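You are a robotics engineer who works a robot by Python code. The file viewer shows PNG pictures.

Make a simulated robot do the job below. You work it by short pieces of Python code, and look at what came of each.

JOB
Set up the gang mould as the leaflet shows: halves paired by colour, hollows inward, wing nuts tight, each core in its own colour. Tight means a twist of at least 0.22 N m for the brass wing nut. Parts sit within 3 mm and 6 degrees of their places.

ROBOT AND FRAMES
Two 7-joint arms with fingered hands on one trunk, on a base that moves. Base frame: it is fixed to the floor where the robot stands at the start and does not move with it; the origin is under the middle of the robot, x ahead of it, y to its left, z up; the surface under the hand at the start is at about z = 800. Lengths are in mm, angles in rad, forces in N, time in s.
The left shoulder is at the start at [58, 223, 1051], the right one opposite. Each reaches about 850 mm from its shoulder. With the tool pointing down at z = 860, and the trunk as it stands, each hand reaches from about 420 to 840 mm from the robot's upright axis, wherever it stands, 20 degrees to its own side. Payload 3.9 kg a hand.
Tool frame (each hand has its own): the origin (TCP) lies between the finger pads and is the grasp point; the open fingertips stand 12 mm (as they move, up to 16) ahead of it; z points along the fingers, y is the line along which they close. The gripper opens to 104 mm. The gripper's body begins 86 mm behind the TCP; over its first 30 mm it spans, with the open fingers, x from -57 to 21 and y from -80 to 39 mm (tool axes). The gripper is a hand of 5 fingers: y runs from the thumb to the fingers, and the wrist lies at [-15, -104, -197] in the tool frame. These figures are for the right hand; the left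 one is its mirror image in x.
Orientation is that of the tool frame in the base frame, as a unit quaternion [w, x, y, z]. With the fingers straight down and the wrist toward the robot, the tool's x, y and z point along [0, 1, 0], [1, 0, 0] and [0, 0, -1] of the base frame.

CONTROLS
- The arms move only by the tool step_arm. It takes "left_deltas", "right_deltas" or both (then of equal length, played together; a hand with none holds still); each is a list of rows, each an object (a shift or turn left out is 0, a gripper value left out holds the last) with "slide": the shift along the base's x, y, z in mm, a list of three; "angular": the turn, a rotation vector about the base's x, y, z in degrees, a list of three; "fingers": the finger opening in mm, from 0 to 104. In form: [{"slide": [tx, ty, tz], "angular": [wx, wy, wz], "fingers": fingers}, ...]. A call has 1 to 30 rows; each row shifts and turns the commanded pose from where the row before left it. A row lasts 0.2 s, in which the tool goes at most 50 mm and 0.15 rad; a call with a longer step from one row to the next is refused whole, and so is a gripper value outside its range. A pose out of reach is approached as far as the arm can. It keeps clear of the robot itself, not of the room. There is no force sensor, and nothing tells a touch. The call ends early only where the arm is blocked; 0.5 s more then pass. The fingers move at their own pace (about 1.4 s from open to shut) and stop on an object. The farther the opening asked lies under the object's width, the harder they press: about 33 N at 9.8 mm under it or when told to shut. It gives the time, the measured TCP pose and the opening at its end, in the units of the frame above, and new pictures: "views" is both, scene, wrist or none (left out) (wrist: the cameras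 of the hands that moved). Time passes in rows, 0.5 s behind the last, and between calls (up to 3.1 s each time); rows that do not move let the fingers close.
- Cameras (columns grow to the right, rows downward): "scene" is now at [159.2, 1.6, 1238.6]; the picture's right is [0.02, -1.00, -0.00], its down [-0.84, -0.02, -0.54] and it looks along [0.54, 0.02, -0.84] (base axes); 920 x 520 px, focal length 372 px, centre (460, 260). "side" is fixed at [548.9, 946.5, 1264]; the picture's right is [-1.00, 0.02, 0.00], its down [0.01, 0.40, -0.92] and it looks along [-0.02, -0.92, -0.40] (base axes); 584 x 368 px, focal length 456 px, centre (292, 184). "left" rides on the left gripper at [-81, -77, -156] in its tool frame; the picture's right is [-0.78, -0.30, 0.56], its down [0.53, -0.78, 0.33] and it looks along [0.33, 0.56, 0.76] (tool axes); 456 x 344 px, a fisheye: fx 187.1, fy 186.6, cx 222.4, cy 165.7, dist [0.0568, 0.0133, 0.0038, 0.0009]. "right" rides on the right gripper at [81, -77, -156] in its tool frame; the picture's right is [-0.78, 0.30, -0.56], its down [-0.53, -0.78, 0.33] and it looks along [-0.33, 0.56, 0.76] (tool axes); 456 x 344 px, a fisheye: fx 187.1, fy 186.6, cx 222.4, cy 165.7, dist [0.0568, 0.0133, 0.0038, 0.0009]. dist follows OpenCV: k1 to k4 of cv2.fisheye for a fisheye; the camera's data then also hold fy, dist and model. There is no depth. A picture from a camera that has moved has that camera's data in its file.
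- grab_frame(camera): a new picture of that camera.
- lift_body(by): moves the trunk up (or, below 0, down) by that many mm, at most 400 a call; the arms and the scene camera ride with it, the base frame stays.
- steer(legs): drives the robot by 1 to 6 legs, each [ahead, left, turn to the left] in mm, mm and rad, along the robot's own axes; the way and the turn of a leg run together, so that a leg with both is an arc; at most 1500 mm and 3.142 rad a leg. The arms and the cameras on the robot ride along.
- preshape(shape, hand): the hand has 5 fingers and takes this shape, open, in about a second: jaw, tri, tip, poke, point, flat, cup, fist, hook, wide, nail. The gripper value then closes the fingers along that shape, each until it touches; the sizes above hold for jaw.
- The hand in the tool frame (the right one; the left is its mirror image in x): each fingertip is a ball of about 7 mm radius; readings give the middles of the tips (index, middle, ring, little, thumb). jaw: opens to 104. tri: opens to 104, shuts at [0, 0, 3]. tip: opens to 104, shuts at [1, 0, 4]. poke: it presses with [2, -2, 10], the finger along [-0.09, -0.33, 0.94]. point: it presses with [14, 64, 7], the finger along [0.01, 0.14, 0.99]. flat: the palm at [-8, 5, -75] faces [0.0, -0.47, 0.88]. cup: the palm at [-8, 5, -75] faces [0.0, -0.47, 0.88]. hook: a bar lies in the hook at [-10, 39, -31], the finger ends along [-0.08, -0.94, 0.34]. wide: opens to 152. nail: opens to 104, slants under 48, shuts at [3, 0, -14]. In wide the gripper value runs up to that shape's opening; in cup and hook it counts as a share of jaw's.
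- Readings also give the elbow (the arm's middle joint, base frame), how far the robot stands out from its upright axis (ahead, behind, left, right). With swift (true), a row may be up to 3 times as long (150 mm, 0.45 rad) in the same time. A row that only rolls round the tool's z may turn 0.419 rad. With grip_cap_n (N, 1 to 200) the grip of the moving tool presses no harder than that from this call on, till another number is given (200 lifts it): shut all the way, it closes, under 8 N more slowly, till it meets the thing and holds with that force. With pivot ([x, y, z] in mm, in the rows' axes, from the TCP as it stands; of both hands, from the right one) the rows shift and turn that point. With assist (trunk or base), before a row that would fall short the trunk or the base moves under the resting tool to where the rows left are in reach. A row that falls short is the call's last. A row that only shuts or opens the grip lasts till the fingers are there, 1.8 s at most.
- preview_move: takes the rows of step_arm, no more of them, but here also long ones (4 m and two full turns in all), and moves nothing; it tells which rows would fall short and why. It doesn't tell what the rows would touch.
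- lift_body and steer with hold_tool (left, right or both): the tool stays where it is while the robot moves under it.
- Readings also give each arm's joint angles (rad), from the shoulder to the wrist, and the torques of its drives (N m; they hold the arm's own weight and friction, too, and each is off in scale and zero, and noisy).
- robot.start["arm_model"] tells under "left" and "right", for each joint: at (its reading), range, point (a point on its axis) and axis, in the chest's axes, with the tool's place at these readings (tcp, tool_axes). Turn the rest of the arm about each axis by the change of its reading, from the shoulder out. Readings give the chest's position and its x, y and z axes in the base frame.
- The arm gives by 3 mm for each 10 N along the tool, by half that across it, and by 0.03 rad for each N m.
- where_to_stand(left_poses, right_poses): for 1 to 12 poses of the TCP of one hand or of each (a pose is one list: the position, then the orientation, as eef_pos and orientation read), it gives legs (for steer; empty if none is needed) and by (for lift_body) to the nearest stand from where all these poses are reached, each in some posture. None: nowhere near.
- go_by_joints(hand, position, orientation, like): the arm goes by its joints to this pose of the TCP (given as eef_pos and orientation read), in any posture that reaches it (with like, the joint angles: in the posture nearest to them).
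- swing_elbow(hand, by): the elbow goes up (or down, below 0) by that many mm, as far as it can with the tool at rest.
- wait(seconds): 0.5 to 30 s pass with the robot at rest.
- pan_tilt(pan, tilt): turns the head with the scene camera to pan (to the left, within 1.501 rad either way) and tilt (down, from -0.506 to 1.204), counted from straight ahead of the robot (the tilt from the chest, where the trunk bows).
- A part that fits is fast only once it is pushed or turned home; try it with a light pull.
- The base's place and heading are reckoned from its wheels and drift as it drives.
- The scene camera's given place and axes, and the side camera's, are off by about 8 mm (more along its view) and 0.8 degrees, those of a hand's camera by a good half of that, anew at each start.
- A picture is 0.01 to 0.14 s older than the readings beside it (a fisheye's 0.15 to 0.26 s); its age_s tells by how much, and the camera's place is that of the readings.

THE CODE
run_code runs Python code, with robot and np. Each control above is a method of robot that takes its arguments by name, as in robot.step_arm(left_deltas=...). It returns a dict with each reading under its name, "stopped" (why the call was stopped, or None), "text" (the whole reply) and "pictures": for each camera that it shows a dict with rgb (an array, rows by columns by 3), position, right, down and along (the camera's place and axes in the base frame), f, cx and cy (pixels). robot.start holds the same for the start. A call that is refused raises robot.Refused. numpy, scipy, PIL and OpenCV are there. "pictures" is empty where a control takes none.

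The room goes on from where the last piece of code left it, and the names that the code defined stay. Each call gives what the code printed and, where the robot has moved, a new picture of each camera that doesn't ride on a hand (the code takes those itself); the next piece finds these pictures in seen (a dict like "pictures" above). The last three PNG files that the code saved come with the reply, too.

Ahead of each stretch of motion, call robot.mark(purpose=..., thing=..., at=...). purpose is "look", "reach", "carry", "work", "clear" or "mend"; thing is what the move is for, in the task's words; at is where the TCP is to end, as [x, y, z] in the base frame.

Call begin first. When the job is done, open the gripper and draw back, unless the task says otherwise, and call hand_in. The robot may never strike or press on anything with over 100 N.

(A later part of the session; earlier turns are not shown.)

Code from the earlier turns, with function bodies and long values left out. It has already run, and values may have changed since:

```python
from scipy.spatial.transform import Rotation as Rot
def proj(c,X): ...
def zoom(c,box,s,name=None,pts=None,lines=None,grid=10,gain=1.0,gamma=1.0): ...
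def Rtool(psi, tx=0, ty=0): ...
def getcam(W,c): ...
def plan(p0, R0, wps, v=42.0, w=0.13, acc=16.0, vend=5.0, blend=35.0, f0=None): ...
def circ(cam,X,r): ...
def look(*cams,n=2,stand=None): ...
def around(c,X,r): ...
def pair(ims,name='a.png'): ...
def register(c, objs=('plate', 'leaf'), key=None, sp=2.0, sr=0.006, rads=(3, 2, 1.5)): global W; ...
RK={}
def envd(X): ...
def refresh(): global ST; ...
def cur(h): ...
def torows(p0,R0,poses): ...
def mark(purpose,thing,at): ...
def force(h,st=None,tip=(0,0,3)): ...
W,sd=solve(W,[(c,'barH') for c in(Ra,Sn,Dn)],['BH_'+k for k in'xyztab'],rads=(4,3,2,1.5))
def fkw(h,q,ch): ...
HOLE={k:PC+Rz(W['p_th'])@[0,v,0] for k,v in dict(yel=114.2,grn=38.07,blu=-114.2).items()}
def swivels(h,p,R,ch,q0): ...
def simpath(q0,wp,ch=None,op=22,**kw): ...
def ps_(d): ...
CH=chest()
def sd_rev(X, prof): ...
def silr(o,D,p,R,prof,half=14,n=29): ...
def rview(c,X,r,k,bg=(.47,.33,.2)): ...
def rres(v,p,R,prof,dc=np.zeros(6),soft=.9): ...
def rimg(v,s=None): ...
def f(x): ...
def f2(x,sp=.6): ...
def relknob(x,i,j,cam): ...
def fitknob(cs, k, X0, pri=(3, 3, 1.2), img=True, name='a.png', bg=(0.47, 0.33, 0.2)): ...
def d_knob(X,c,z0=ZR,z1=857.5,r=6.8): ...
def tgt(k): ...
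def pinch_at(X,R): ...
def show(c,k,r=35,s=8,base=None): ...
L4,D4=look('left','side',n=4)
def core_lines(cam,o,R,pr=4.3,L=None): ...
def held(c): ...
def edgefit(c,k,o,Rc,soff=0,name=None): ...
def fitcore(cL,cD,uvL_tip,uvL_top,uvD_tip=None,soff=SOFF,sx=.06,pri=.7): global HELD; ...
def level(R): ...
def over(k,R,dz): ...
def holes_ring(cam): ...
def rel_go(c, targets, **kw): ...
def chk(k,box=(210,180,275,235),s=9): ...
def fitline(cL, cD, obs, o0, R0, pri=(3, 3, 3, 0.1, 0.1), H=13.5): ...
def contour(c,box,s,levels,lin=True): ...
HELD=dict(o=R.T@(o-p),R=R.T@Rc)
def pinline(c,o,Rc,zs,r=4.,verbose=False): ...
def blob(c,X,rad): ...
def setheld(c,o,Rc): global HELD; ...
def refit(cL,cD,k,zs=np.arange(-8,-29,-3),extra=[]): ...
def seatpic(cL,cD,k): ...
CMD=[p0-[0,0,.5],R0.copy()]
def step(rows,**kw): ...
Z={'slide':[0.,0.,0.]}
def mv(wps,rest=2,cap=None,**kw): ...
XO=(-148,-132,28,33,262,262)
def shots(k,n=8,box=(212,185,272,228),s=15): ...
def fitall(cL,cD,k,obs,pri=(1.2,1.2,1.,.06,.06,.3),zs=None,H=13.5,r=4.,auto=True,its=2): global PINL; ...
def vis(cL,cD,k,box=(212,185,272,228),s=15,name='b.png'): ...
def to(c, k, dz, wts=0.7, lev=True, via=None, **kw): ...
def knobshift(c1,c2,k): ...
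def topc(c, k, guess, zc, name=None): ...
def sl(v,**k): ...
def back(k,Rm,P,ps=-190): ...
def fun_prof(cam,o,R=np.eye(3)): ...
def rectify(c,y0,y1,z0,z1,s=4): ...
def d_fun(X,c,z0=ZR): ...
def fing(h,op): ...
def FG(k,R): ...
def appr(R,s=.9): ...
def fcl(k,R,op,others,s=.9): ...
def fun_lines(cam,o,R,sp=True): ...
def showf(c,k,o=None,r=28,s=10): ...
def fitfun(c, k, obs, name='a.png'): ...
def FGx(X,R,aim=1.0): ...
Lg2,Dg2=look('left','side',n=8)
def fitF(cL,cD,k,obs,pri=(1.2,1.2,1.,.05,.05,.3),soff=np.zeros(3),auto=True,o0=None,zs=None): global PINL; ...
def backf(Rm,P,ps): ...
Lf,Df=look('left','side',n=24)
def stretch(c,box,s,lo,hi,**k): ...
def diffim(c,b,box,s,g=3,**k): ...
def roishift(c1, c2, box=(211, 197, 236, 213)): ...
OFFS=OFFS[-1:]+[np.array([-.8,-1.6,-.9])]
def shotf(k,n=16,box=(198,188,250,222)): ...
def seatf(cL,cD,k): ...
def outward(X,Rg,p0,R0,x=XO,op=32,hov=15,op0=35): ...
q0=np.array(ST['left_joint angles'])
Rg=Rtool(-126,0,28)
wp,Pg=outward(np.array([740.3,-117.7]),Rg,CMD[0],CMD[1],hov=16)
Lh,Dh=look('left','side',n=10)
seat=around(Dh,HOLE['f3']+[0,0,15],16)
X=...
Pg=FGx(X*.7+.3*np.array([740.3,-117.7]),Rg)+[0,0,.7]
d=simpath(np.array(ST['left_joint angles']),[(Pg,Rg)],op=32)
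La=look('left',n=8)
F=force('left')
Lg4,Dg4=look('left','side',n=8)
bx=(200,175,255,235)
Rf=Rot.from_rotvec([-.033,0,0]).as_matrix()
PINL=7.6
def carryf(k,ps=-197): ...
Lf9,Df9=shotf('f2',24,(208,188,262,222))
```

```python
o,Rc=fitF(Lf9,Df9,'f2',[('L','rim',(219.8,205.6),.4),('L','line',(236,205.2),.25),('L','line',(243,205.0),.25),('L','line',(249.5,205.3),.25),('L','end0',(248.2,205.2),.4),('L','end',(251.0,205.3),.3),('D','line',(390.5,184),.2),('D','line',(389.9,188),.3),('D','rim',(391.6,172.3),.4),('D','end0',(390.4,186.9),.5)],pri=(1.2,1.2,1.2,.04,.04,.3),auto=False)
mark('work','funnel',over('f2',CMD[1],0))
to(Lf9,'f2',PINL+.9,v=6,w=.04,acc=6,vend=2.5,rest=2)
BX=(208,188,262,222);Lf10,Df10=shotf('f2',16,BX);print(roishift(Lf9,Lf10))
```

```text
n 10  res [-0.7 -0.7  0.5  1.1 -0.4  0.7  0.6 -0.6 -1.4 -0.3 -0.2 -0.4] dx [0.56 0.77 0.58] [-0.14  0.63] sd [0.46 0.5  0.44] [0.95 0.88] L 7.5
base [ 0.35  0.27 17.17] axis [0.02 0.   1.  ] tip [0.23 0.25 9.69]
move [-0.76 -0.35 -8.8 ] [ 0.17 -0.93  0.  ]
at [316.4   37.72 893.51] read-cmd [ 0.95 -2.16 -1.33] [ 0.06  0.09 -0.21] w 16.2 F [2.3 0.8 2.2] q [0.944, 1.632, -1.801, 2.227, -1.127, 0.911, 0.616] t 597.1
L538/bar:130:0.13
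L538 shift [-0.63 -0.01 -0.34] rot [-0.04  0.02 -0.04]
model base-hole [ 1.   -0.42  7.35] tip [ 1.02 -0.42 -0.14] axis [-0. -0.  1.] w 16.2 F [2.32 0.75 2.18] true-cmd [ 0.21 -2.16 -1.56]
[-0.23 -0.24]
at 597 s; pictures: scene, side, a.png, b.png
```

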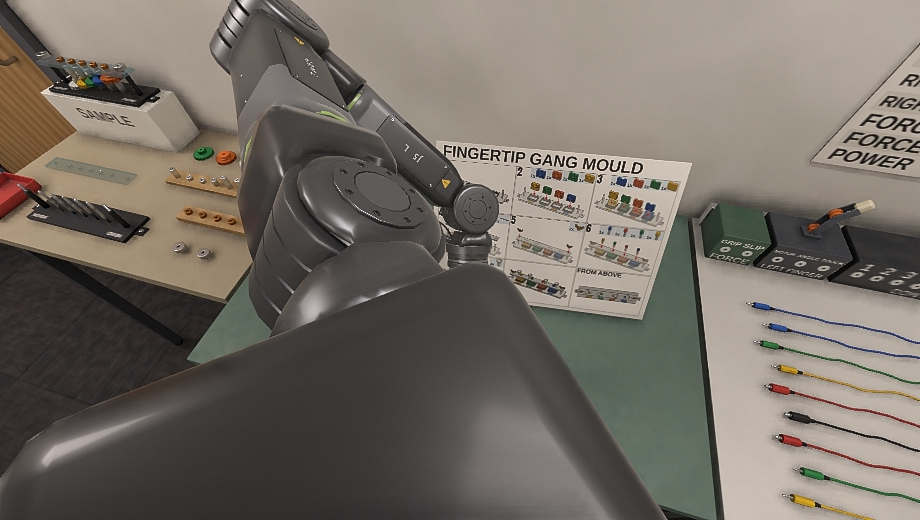

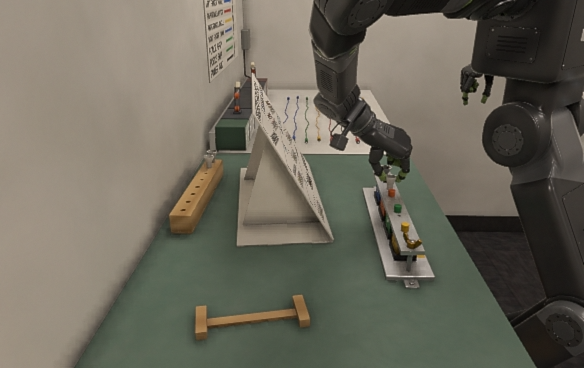

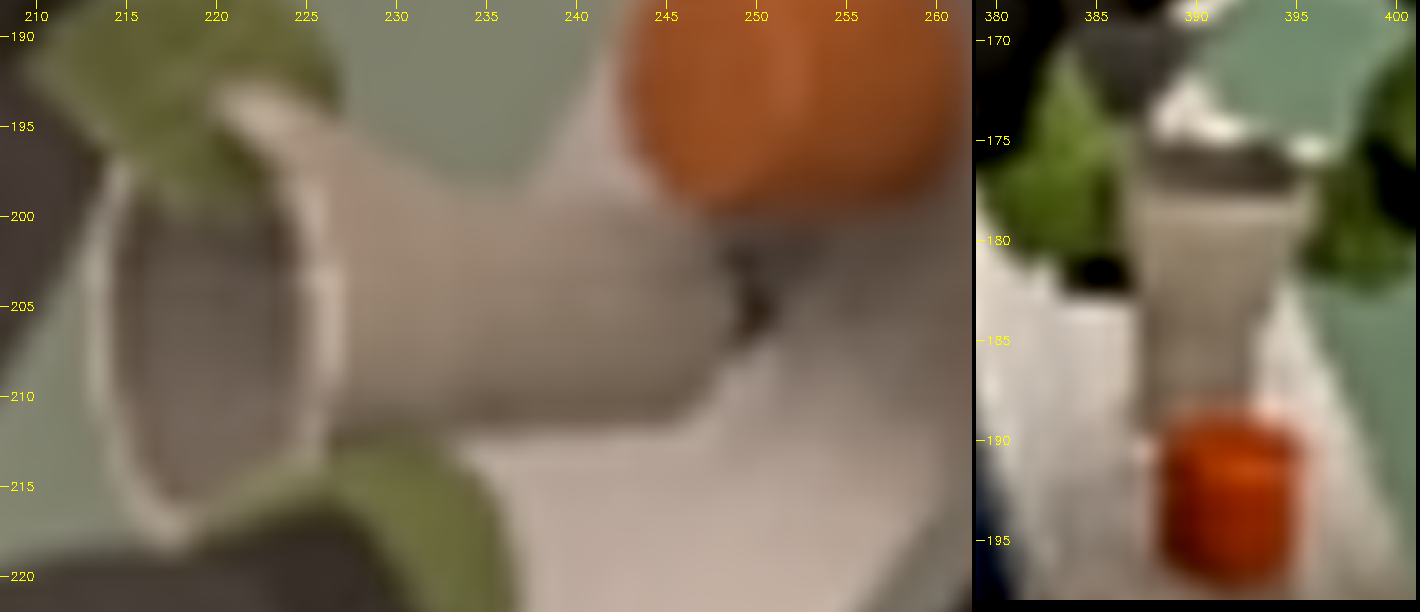

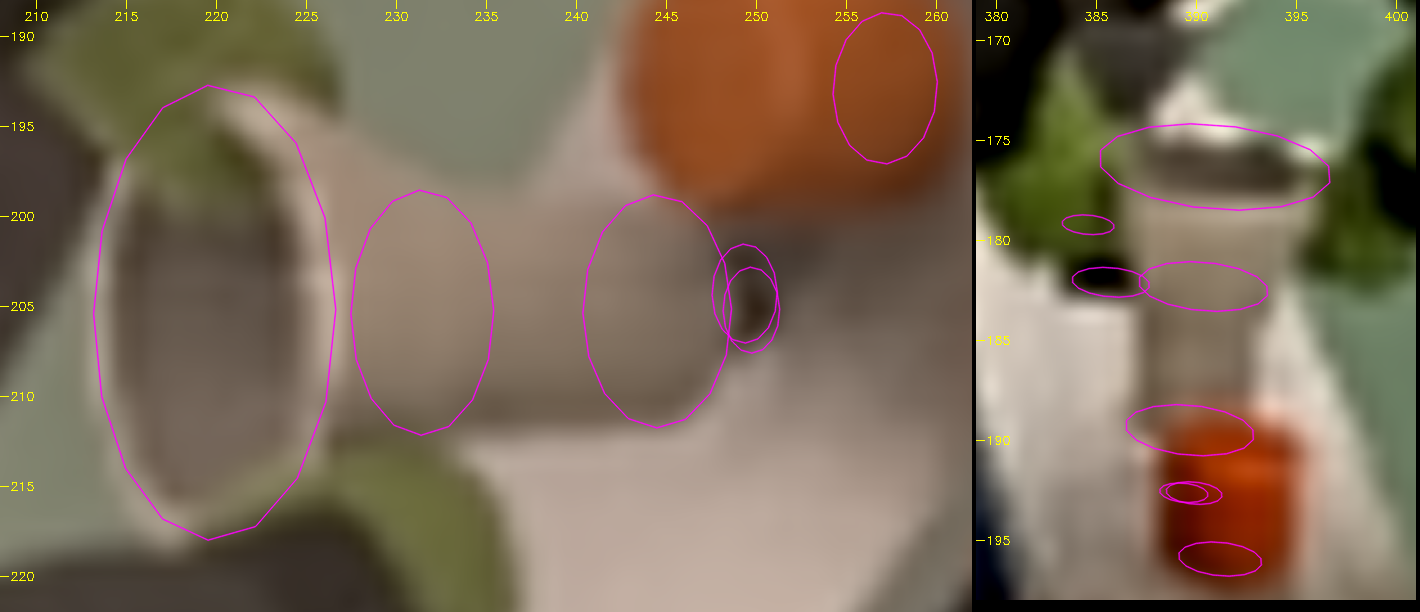

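```python
step([sl((-.85,.35,0)),sl((0,0,-1.8)),sl((0,0,-2.2)),Z,Z])
Lf11,Df11=shotf('f2',12,BX);print(roishift(Lf10,Lf11))
```

```text
L540/bar:122:0.12
L540 shift [ 0.29 -0.41 -0.4 ] rot [-0.07 -0.04 -0.01]
model base-hole [-0.79 -0.12  3.23] tip [-0.76 -0.11 -4.26] axis [-0. -0.  1.] w 16.2 F [ 1.19 -0.14 -0.51] true-cmd [-0.76 -2.22 -1.68]
[ 0.01 -0.37]
at 598 s; pictures: scene, side, a.png, b.png
```

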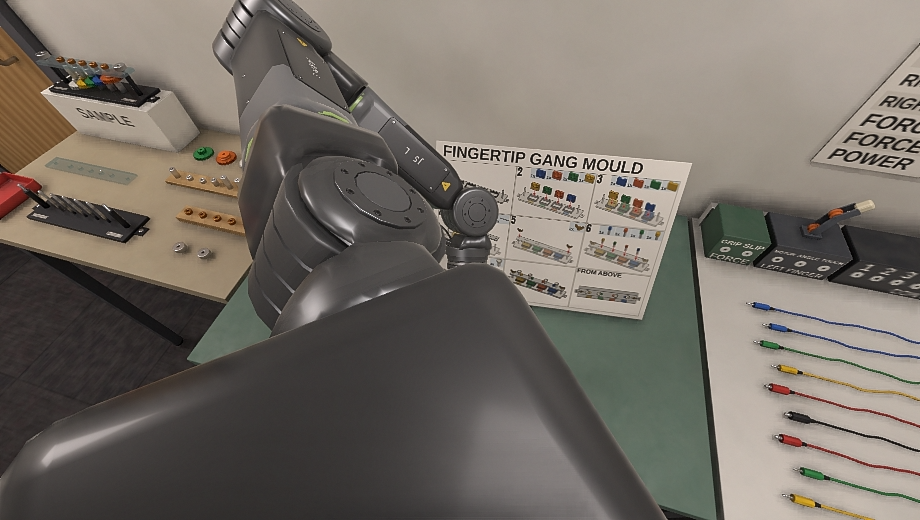

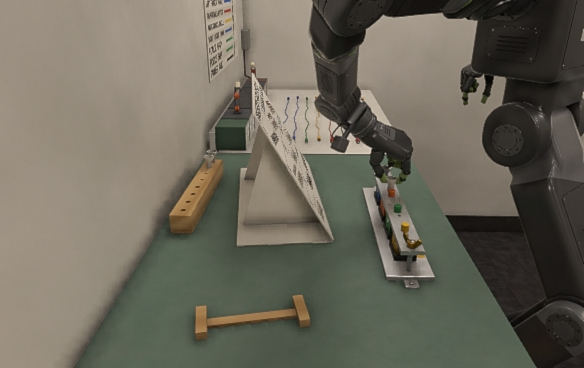

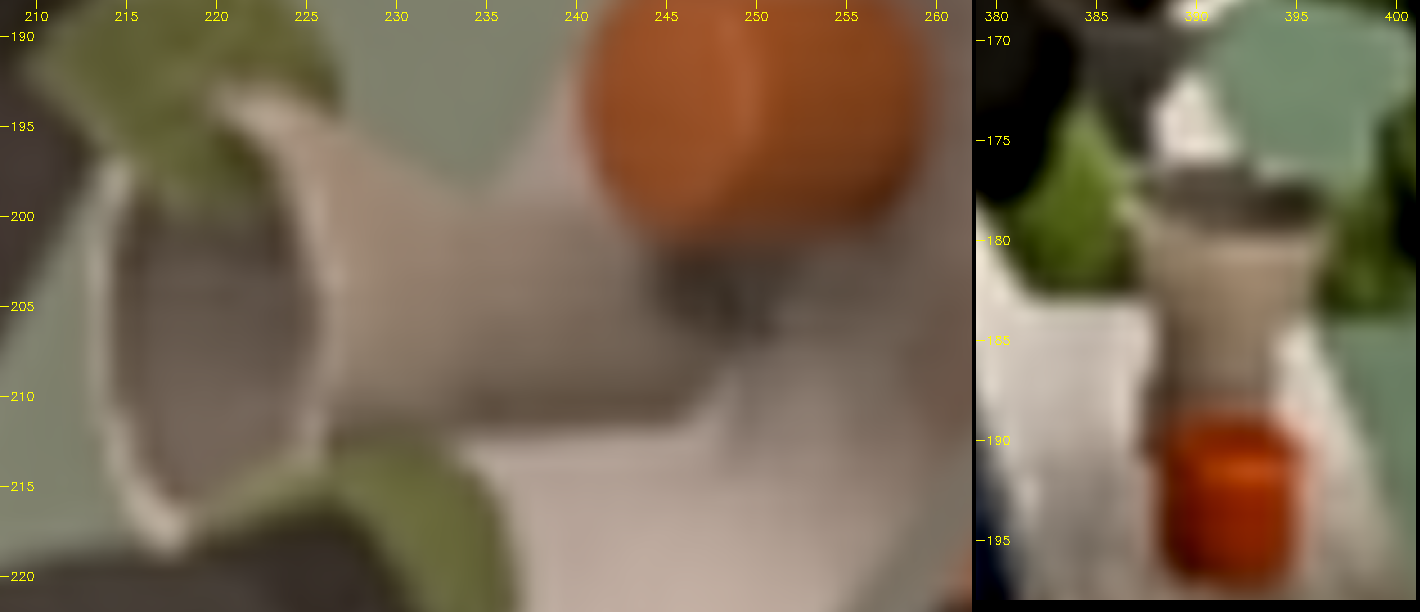

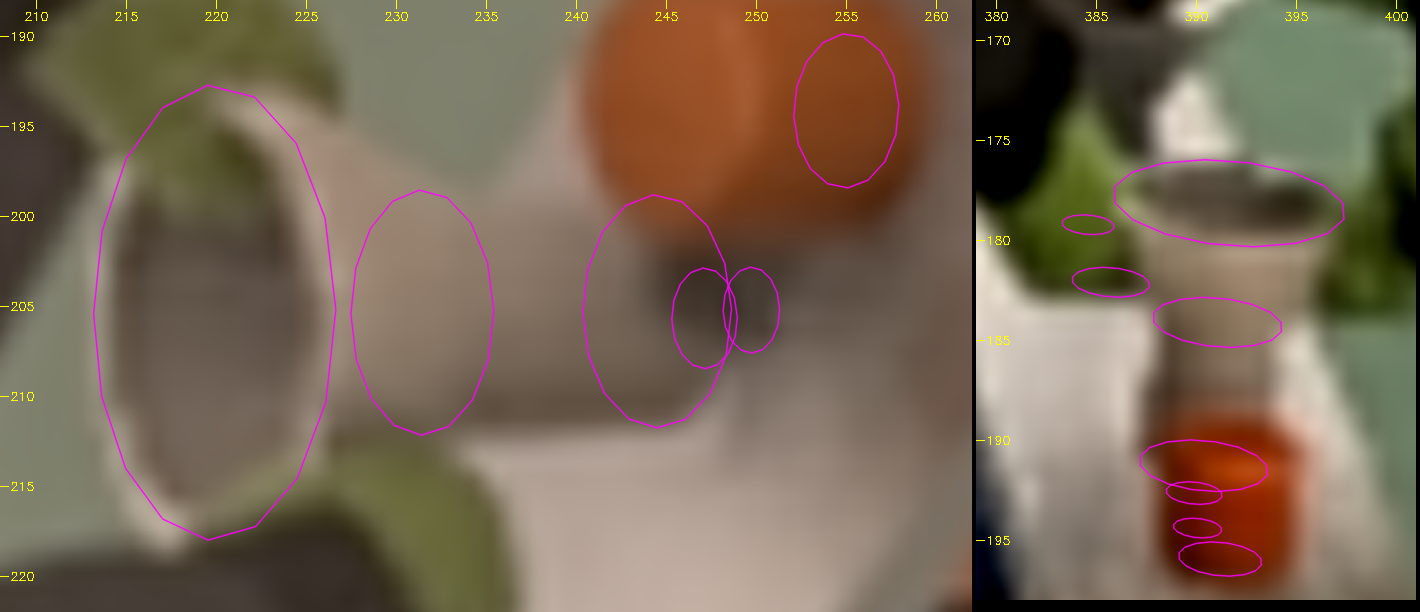

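```python
step([sl((.4,0,-1.0))]);mark('clear','funnel',CMD[0]);step([{'fingers':35.},Z])
Lf12,Df12=look('left','side',n=12);register(Lf12,objs=('bar',),sp=1.5,sr=.004);seatf(Lf12,Df12,'f2');print(ST['left_width'],force('left'))
q0=np.array(ST['left_joint angles']);X2=np.array([739.6,-116.2])+[-2.7,-41.4]
for ps,ty in((-126,28),(-124,26),(-122.5,24.5)):
  for x in(XO,(-145,-135,30,36,262,262)):
    R_=Rtool(ps,0,ty);wp,Pg=outward(X2,R_,CMD[0],CMD[1],x);print(ps,ty,ps_(simpath(q0,wp+[(Pg,R_)],op=32)))
```

```text
L542/bar:114:0.12
L542 shift [-0.15  0.15  1.02] rot [-0.07  0.06 -0.06]
33.7 [2.16 0.44 1.2 ]
-126 28 n 29 err 0.0 arm 17 leaf 41 wall 24 self 174 margin 0.23(j4) q [ 1.36  1.01 -2.13  0.87 -0.09  0.74  0.72]
-126 28 n 30 err 0.0 arm 18 leaf 41 wall 24 self 173 margin 0.15(j3) q [ 1.39  0.99 -2.2   0.87 -0.03  0.74  0.69]
-124 26 n 30 err 0.0 arm 17 leaf 36 wall 23 self 173 margin 0.23(j4) q [ 1.36  1.   -2.11  0.87 -0.15  0.74  0.81]
-124 26 n 30 err 0.0 arm 19 leaf 36 wall 23 self 173 margin 0.14(j3) q [ 1.39  0.99 -2.18  0.87 -0.08  0.74  0.77]
-122.5 24.5 n 30 err 0.0 arm 18 leaf 33 wall 22 self 173 margin 0.23(j4) q [ 1.36  1.   -2.1   0.86 -0.18  0.74  0.87]
-122.5 24.5 n 30 err 0.0 arm 19 leaf 33 wall 22 self 172 margin 0.14(j3) q [ 1.39  0.99 -2.16  0.86 -0.12  0.74  0.84]
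at 601 s; pictures: scene, side, a.png, b.png
```

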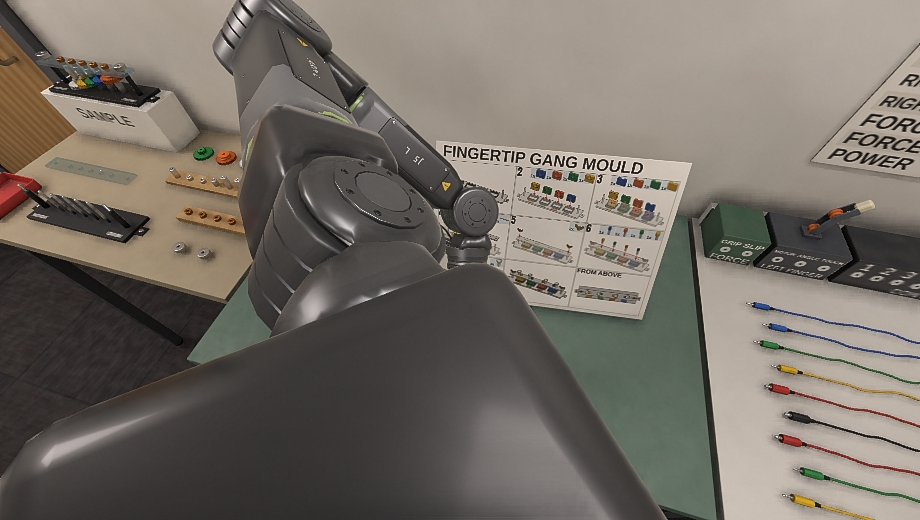

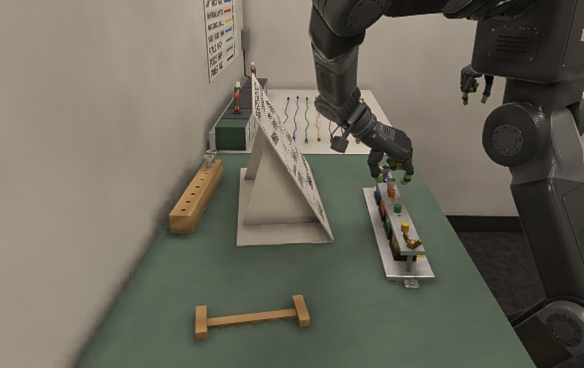

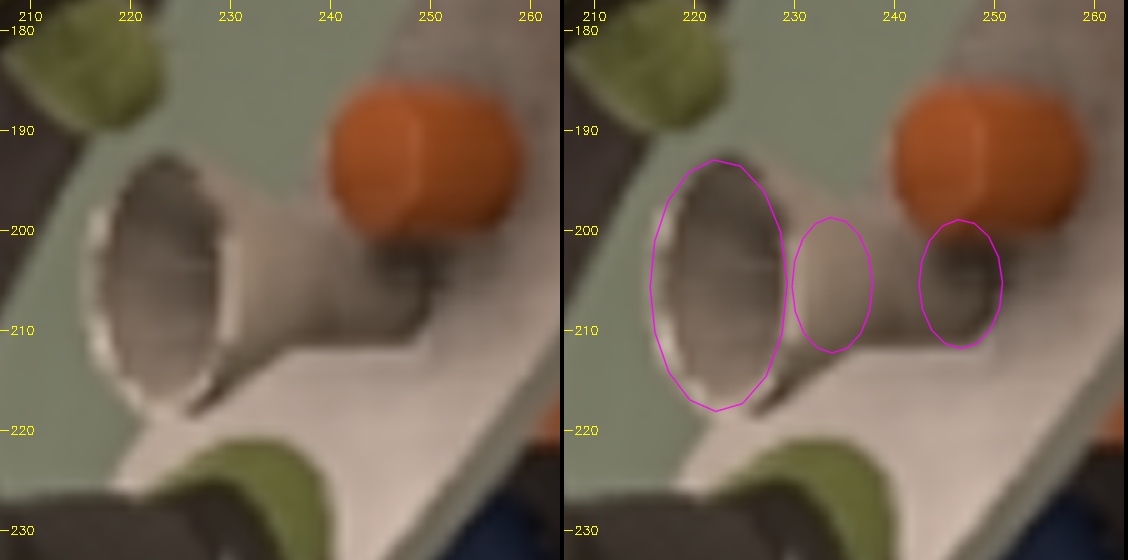

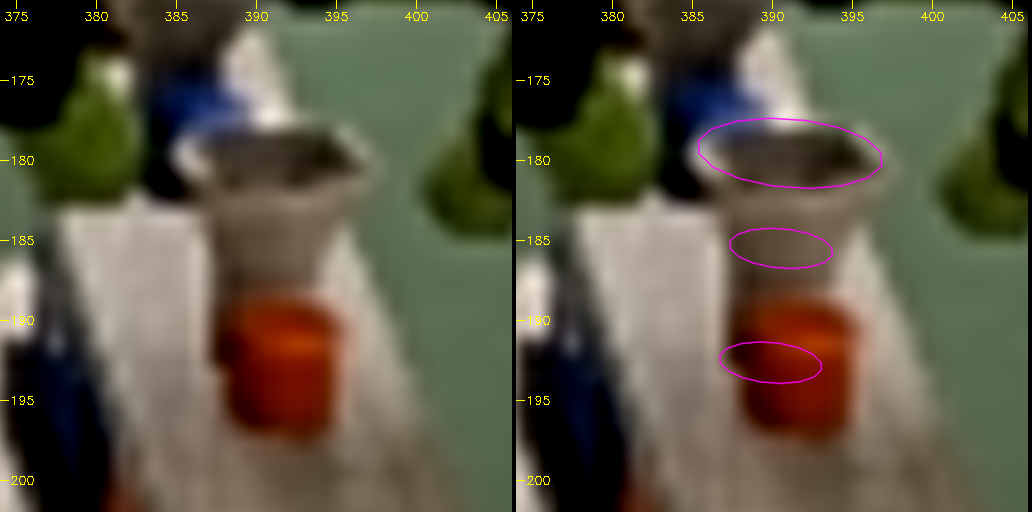

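```python
def dense(q):
    p,R,pw=fkw('left',np.array(q),CH);E,Wr=pw[3],pw[5];t=np.linspace(0,1,101);X=E+(Wr-E)*t[:,None];d=envd(X)['leaf'];i=d.argmin();return round(d[i],1),t[i]
for n,c in(('or',L4),('grn',None),('f0',Lg2),('f1',Lg4)):
    q=c['st']['left_joint angles'] if c else [1.271,1.203,-2.108,0.88,-0.031,0.857,0.6];print(n,dense(q))
qf=np.array(Lg4['st']['left_joint angles'])
for nm,X in(('f2',X2),('f3',X2+[-2.8,-41.4])):
    for ps,tx,ty in((-126,0,28),(-122,0,24.5),(-120,0,23),(-122,3,23),(-116,0,22),(-110,0,19)):
        R_=Rtool(ps,tx,ty);Pg=FGx(X,R_)+[0,0,.7];d=simpath(qf,[(Pg,R_)],op=32);sw=swivels('left',Pg,R_,CH,d['q'])
        print(nm,ps,tx,ty,'wall %.0f leaf %.0f'%(d['wall'],d['leaf']),[('%.2f'%a[0][2],dense(a[0])[0]) for a in sw if a[0][2]<-1.8][::3])
# forearm's true thickness from the side picture
p,R,pw=fkw('left',qf,CH);cs=getcam(W,Dg4);E,Wr=pw[3],pw[5];L=[circ(cs,E+(Wr-E)*t,40) for t in(.3,.45,.6,.75)]+[proj(cs,np.array([E,Wr]))]
zoom(Dg4,(165,0,345,140),6,'a.png',lines=L,gamma=.7);
```

```text
or (np.float64(86.3), np.float64(0.6))
grn (np.float64(64.2), np.float64(0.58))
f0 (np.float64(69.5), np.float64(0.6))
f1 (np.float64(66.6), np.float64(0.6))
f2 -126 0 28 wall 23 leaf 52 [('-2.54', np.float64(71.8)), ('-2.35', np.float64(69.2)), ('-2.16', np.float64(65.9)), ('-1.89', np.float64(60.5))]
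f2 -122 0 24.5 wall 23 leaf 54 [('-2.52', np.float64(74.1)), ('-2.33', np.float64(71.6)), ('-2.14', np.float64(68.3)), ('-1.87', np.float64(62.7))]
f2 -120 0 23 wall 23 leaf 52 [('-2.53', np.float64(75.3)), ('-2.35', np.float64(72.8)), ('-2.16', np.float64(69.6)), ('-1.89', np.float64(64.2))]
f2 -122 3 23 wall 24 leaf 49 [('-2.56', np.float64(77.2)), ('-2.39', np.float64(75.0)), ('-2.20', np.float64(72.1)), ('-1.94', np.float64(67.1))]
f2 -116 0 22 wall 24 leaf 44 [('-2.55', np.float64(74.3)), ('-2.37', np.float64(72.1)), ('-2.19', np.float64(69.1)), ('-1.93', np.float64(64.1))]
f2 -110 0 19 wall 24 leaf 34 [('-2.53', np.float64(74.6)), ('-2.36', np.float64(72.4)), ('-2.12', np.float64(68.5)), ('-1.92', np.float64(64.8))]
f3 -126 0 28 wall 23 leaf 48 [('-2.54', np.float64(66.4)), ('-2.35', np.float64(64.3)), ('-2.16', np.float64(61.4)), ('-1.90', np.float64(56.3))]
f3 -122 0 24.5 wall 23 leaf 51 [('-2.51', np.float64(68.8)), ('-2.33', np.float64(66.6)), ('-2.14', np.float64(63.6)), ('-1.88', np.float64(58.5))]
f3 -120 0 23 wall 23 leaf 47 [('-2.53', np.float64(69.8)), ('-2.35', np.float64(67.7)), ('-2.16', np.float64(64.9)), ('-1.90', np.float64(59.9))]
f3 -122 3 23 wall 24 leaf 44 [('-2.56', np.float64(71.7)), ('-2.39', np.float64(69.9)), ('-2.20', np.float64(67.4)), ('-1.95', np.float64(62.8))]
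f3 -116 0 22 wall 24 leaf 39 [('-2.54', np.float64(69.1)), ('-2.37', np.float64(67.2)), ('-2.19', np.float64(64.7)), ('-1.94', np.float64(60.1))]
f3 -110 0 19 wall 24 leaf 29 [('-2.53', np.float64(69.5)), ('-2.36', np.float64(67.7)), ('-2.12', np.float64(64.3)), ('-1.94', np.float64(60.8))]
at 601 s; pictures: a.png
```

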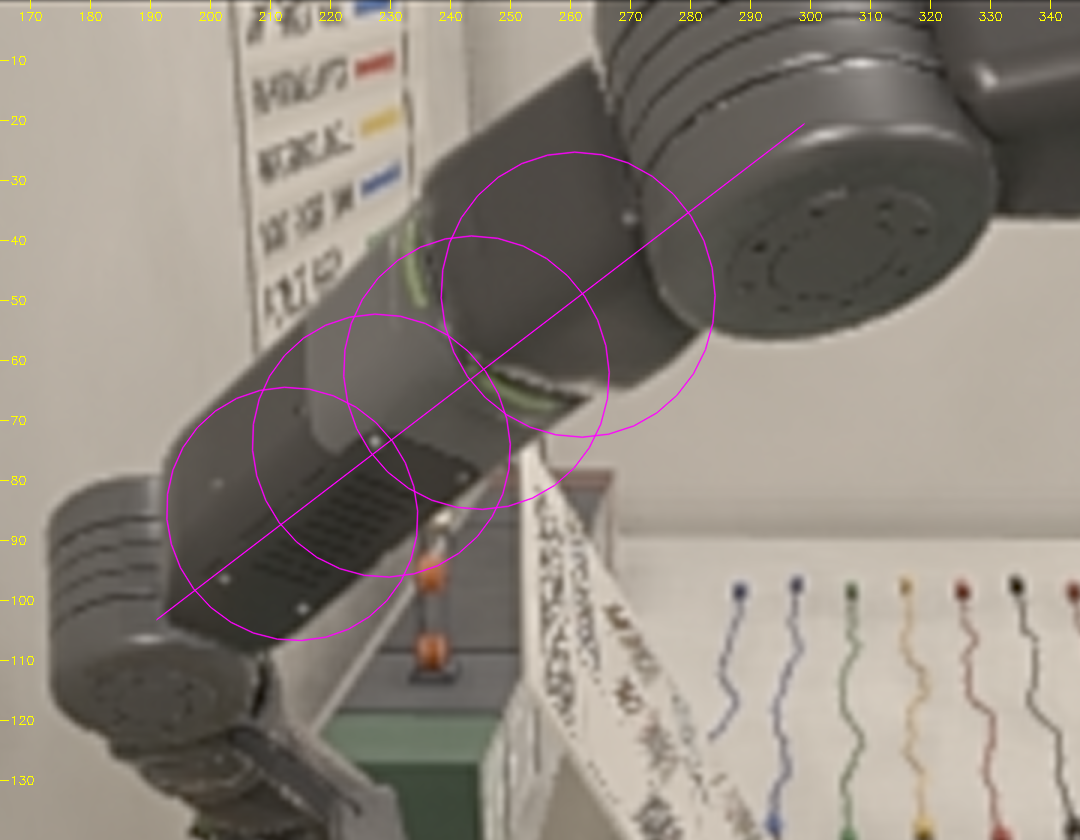

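```python
RK['f2'][:2]=X2+[0,-1.]
wp,Pg=outward(X2,Rg,CMD[0],CMD[1],(-146,-134,29,35,262,262),hov=16);d=simpath(q0,wp+[(Pg,Rg)],op=32);print(ps_(d))
assert d['arm']>12 and d['leaf']>25 and d['wall']>18
mark('reach','funnel',Pg)
mv(wp,f0=35,v=42,acc=13,vend=5,blend=25,rest=2)
Lh,Dh=look('left','side',n=10);pair(showf(Lh,'f2'));seat=around(Dh,HOLE['f2']+[0,0,25],18);pair([zoom(Dh,(188,130,238,180),12,grid=5),stretch(Dh,seat,16,40,190,lines=sum([fun_lines(getcam(W,Dh),HOLE[k],np.eye(3),False) for k in('f2','f3')],[]))],'b.png');print(dense(ST['left_joint angles']))
```

```text
n 30 err 0.0 arm 18 leaf 41 wall 24 self 173 margin 0.19(j3) q [ 1.38  1.   -2.17  0.87 -0.05  0.74  0.7 ]
at [ 724.21 -150.75  882.76] read-cmd [-0.89 -0.37 -2.42] [-0.15  0.25 -0.26] w 33.4 F [0.6 0.6 0.1] q [1.351, 1.091, -2.023, 0.991, -0.243, 0.709, 0.799] t 608.1
(np.float64(67.8), np.float64(0.66))
at 608 s; pictures: scene, side, a.png, b.png
```

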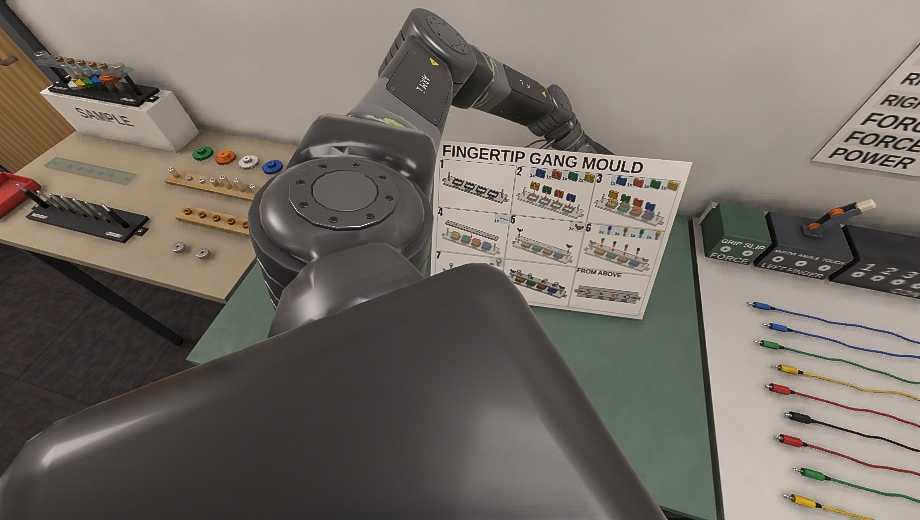

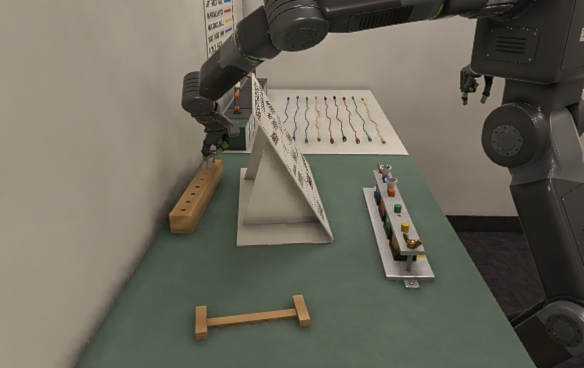

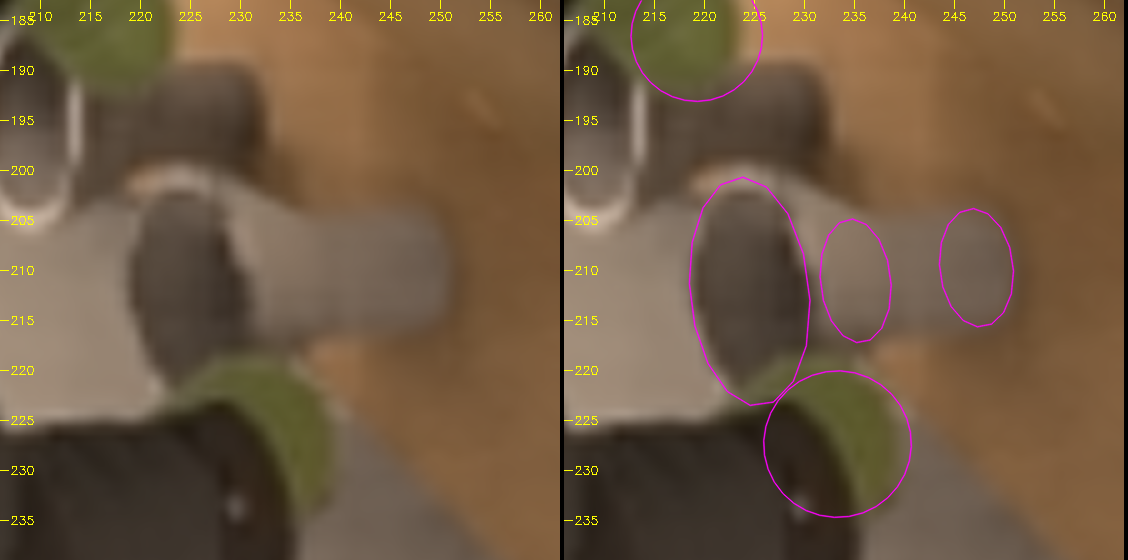

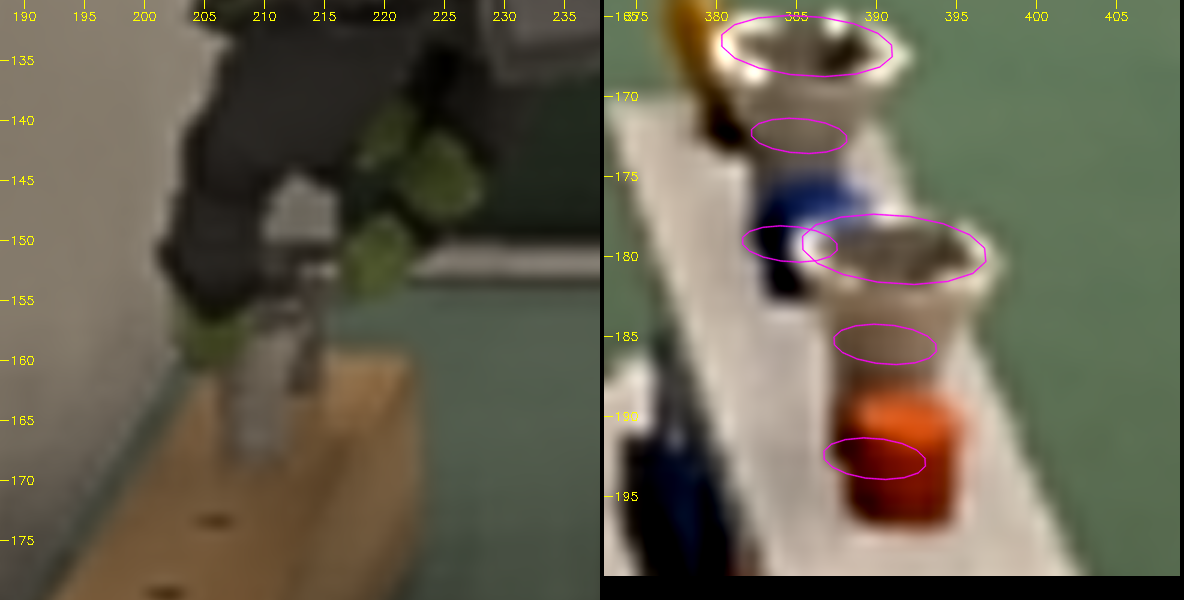

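```python
ZC=846.3;X=fitfun(Lh,'f2',[('line',(243,210.3),.3),('line',(248,209.9),.3),('end',(251.7,209.8),.4),('rim',(224.7,211.4),.5)],'c.png');ZC=845.3
Pg=FGx(X*.7+.3*X2,Rg)+[0,0,1.1];print(Pg)
mv([(Pg+appr(Rg)*9,Rg,32),(Pg,Rg,32)],f0=32,v=6,acc=5,vend=3,rest=2)
La2=look('left',n=8);F=force('left');assert np.linalg.norm(F-[.4,1.,.3])<2
rs=roishift(La,La2,(214,197,252,214));print('against the last grasp',rs);assert abs(rs[0])<2.6 and abs(rs[1])<2.5
step([{'fingers':0.},Z],grip_cap_n=8);print(ST['left_width'],force('left'),ST['left_fingertips'][0],ST['left_fingertips'][4])
Lg5,Dg5=look('left','side',n=8);bx=(200,175,255,235);pair([zoom(c,bx,8,gamma=.7,grid=5) for c in(La2,Lg5,Lg4)]);zoom(Dg5,(194,140,231,180),20,'b.png',gamma=.8,grid=5);
```

```text
funnel [ 736.57 -157.69  843.88] tilt [ 0.34 -0.58] dh 0.1 res [-0.2 -0.4 -0.1  0.2  0.9 -0.1  0.2  0.4 -0.7  0.1] in cmd frame [ 737.45 -157.32]
[ 735.1  -157.18  874.87]
at [ 735.19 -157.86  872.6 ] read-cmd [ 0.09 -0.68 -2.28] [-0.09  0.25 -0.19] w 33.4 F [ 0.4  0.6 -0.2] q [1.302, 1.03, -1.995, 0.88, -0.209, 0.752, 0.77] t 609.6
against the last grasp [0.23 0.17]
21.6 [ 0.49  0.67 -0.05] [-0.1, 16.1, 2.7] [-0.3, -16.5, 2.5]
at 611 s; pictures: scene, side, c.png, a.png, b.png
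```

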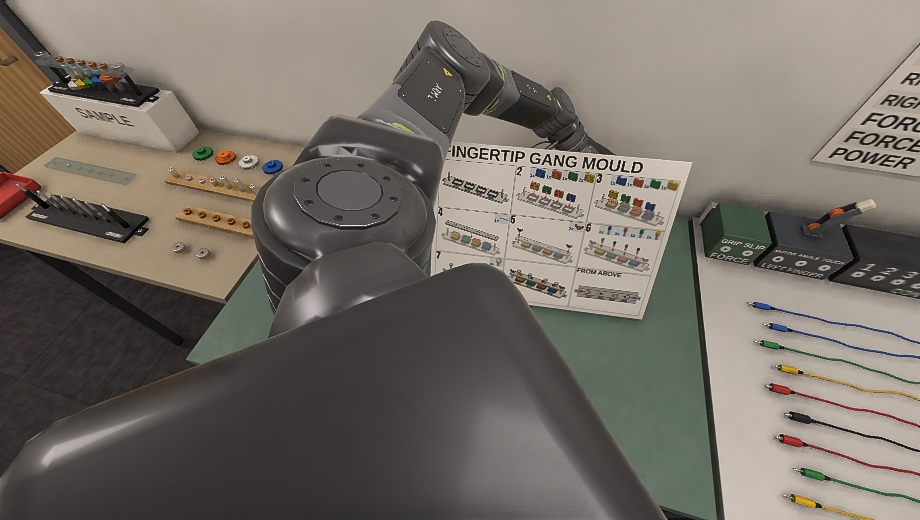

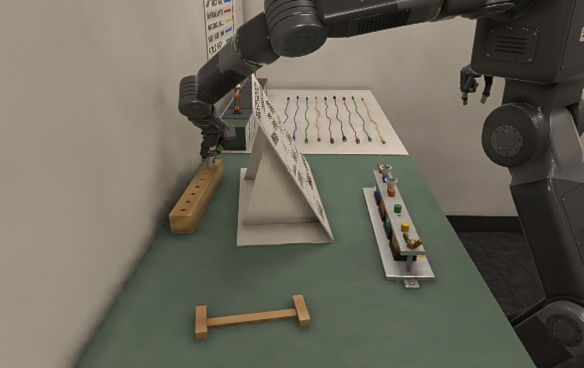

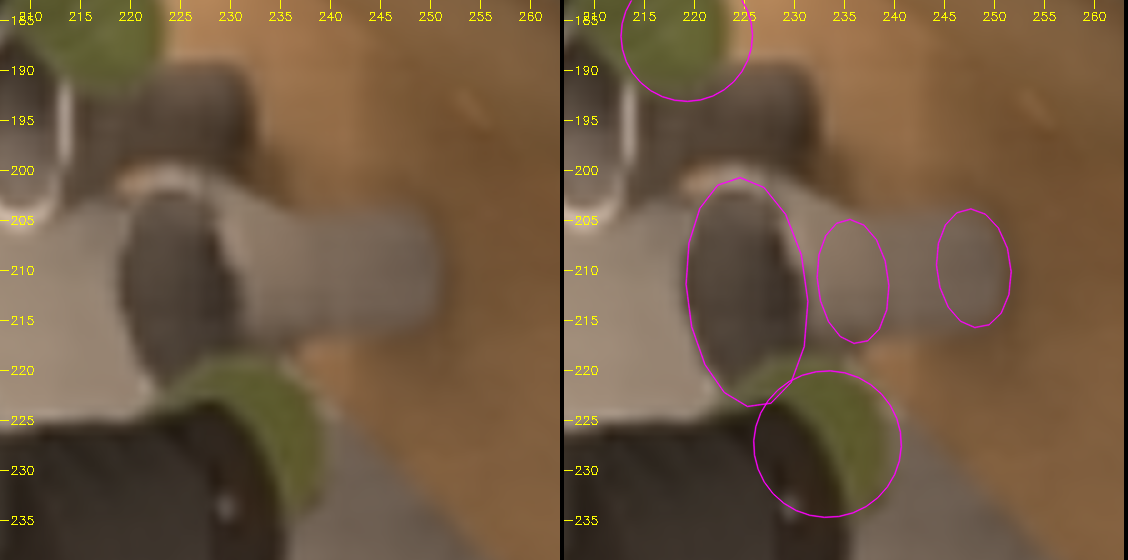

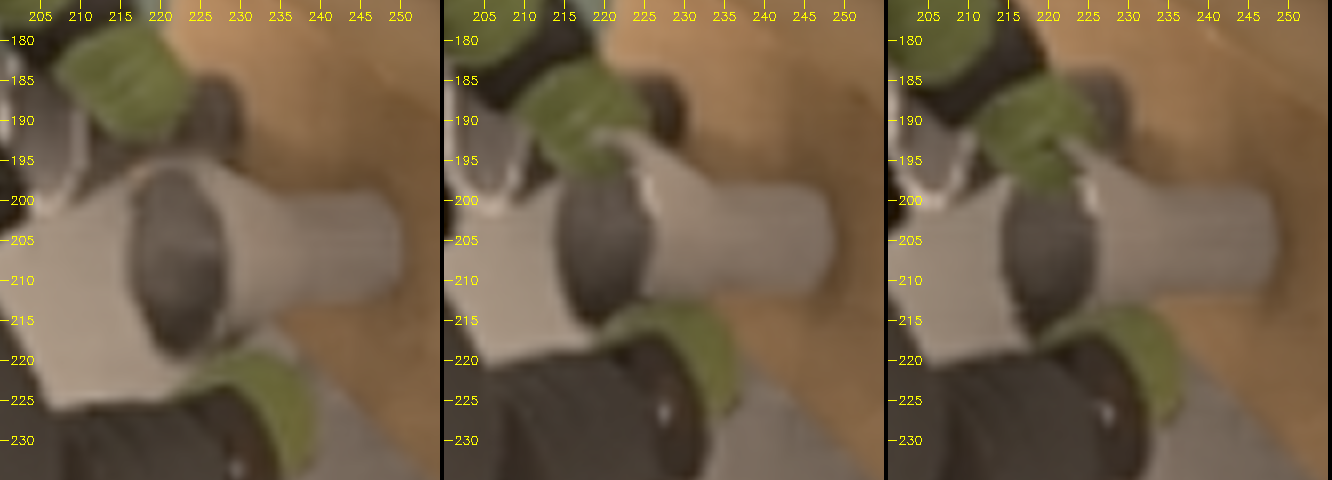

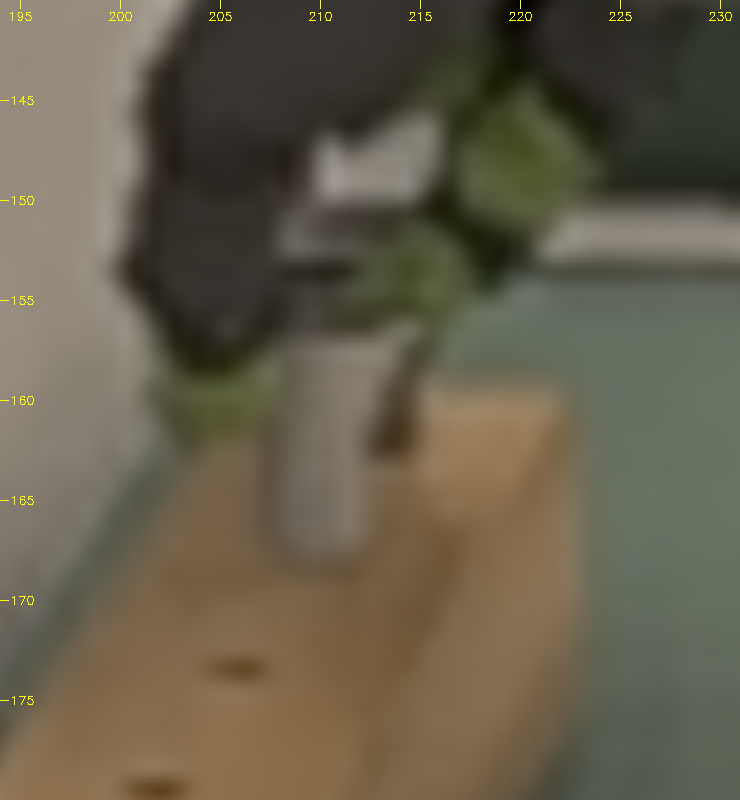

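```python
carryf('f1',-194)
Lf13,Df13=shotf('f1',24,BX)
```

```text
n 28 err 0.0 arm 22 leaf 48 wall 24 self 177 margin 0.32(j4) q [ 0.98  1.95 -1.99  2.19 -1.05  0.99  0.24]
[-2.54 -1.32 -0.43] [0.949, 1.95, -1.969, 2.199, -1.038, 0.981, 0.232]
L549/bar:164:0.15
L549 shift [ 1.07 -0.43  0.22] rot [-0.13 -0.05 -0.03]
model base-hole [-0.68 -0.66 16.93] tip [-0.72 -0.67  9.45] axis [0.01 0.   1.  ] w 18.9 F [2.17 0.88 2.48] true-cmd [-1.45 -1.93 -0.05]
at 620 s; pictures: scene, side, a.png, b.png
```

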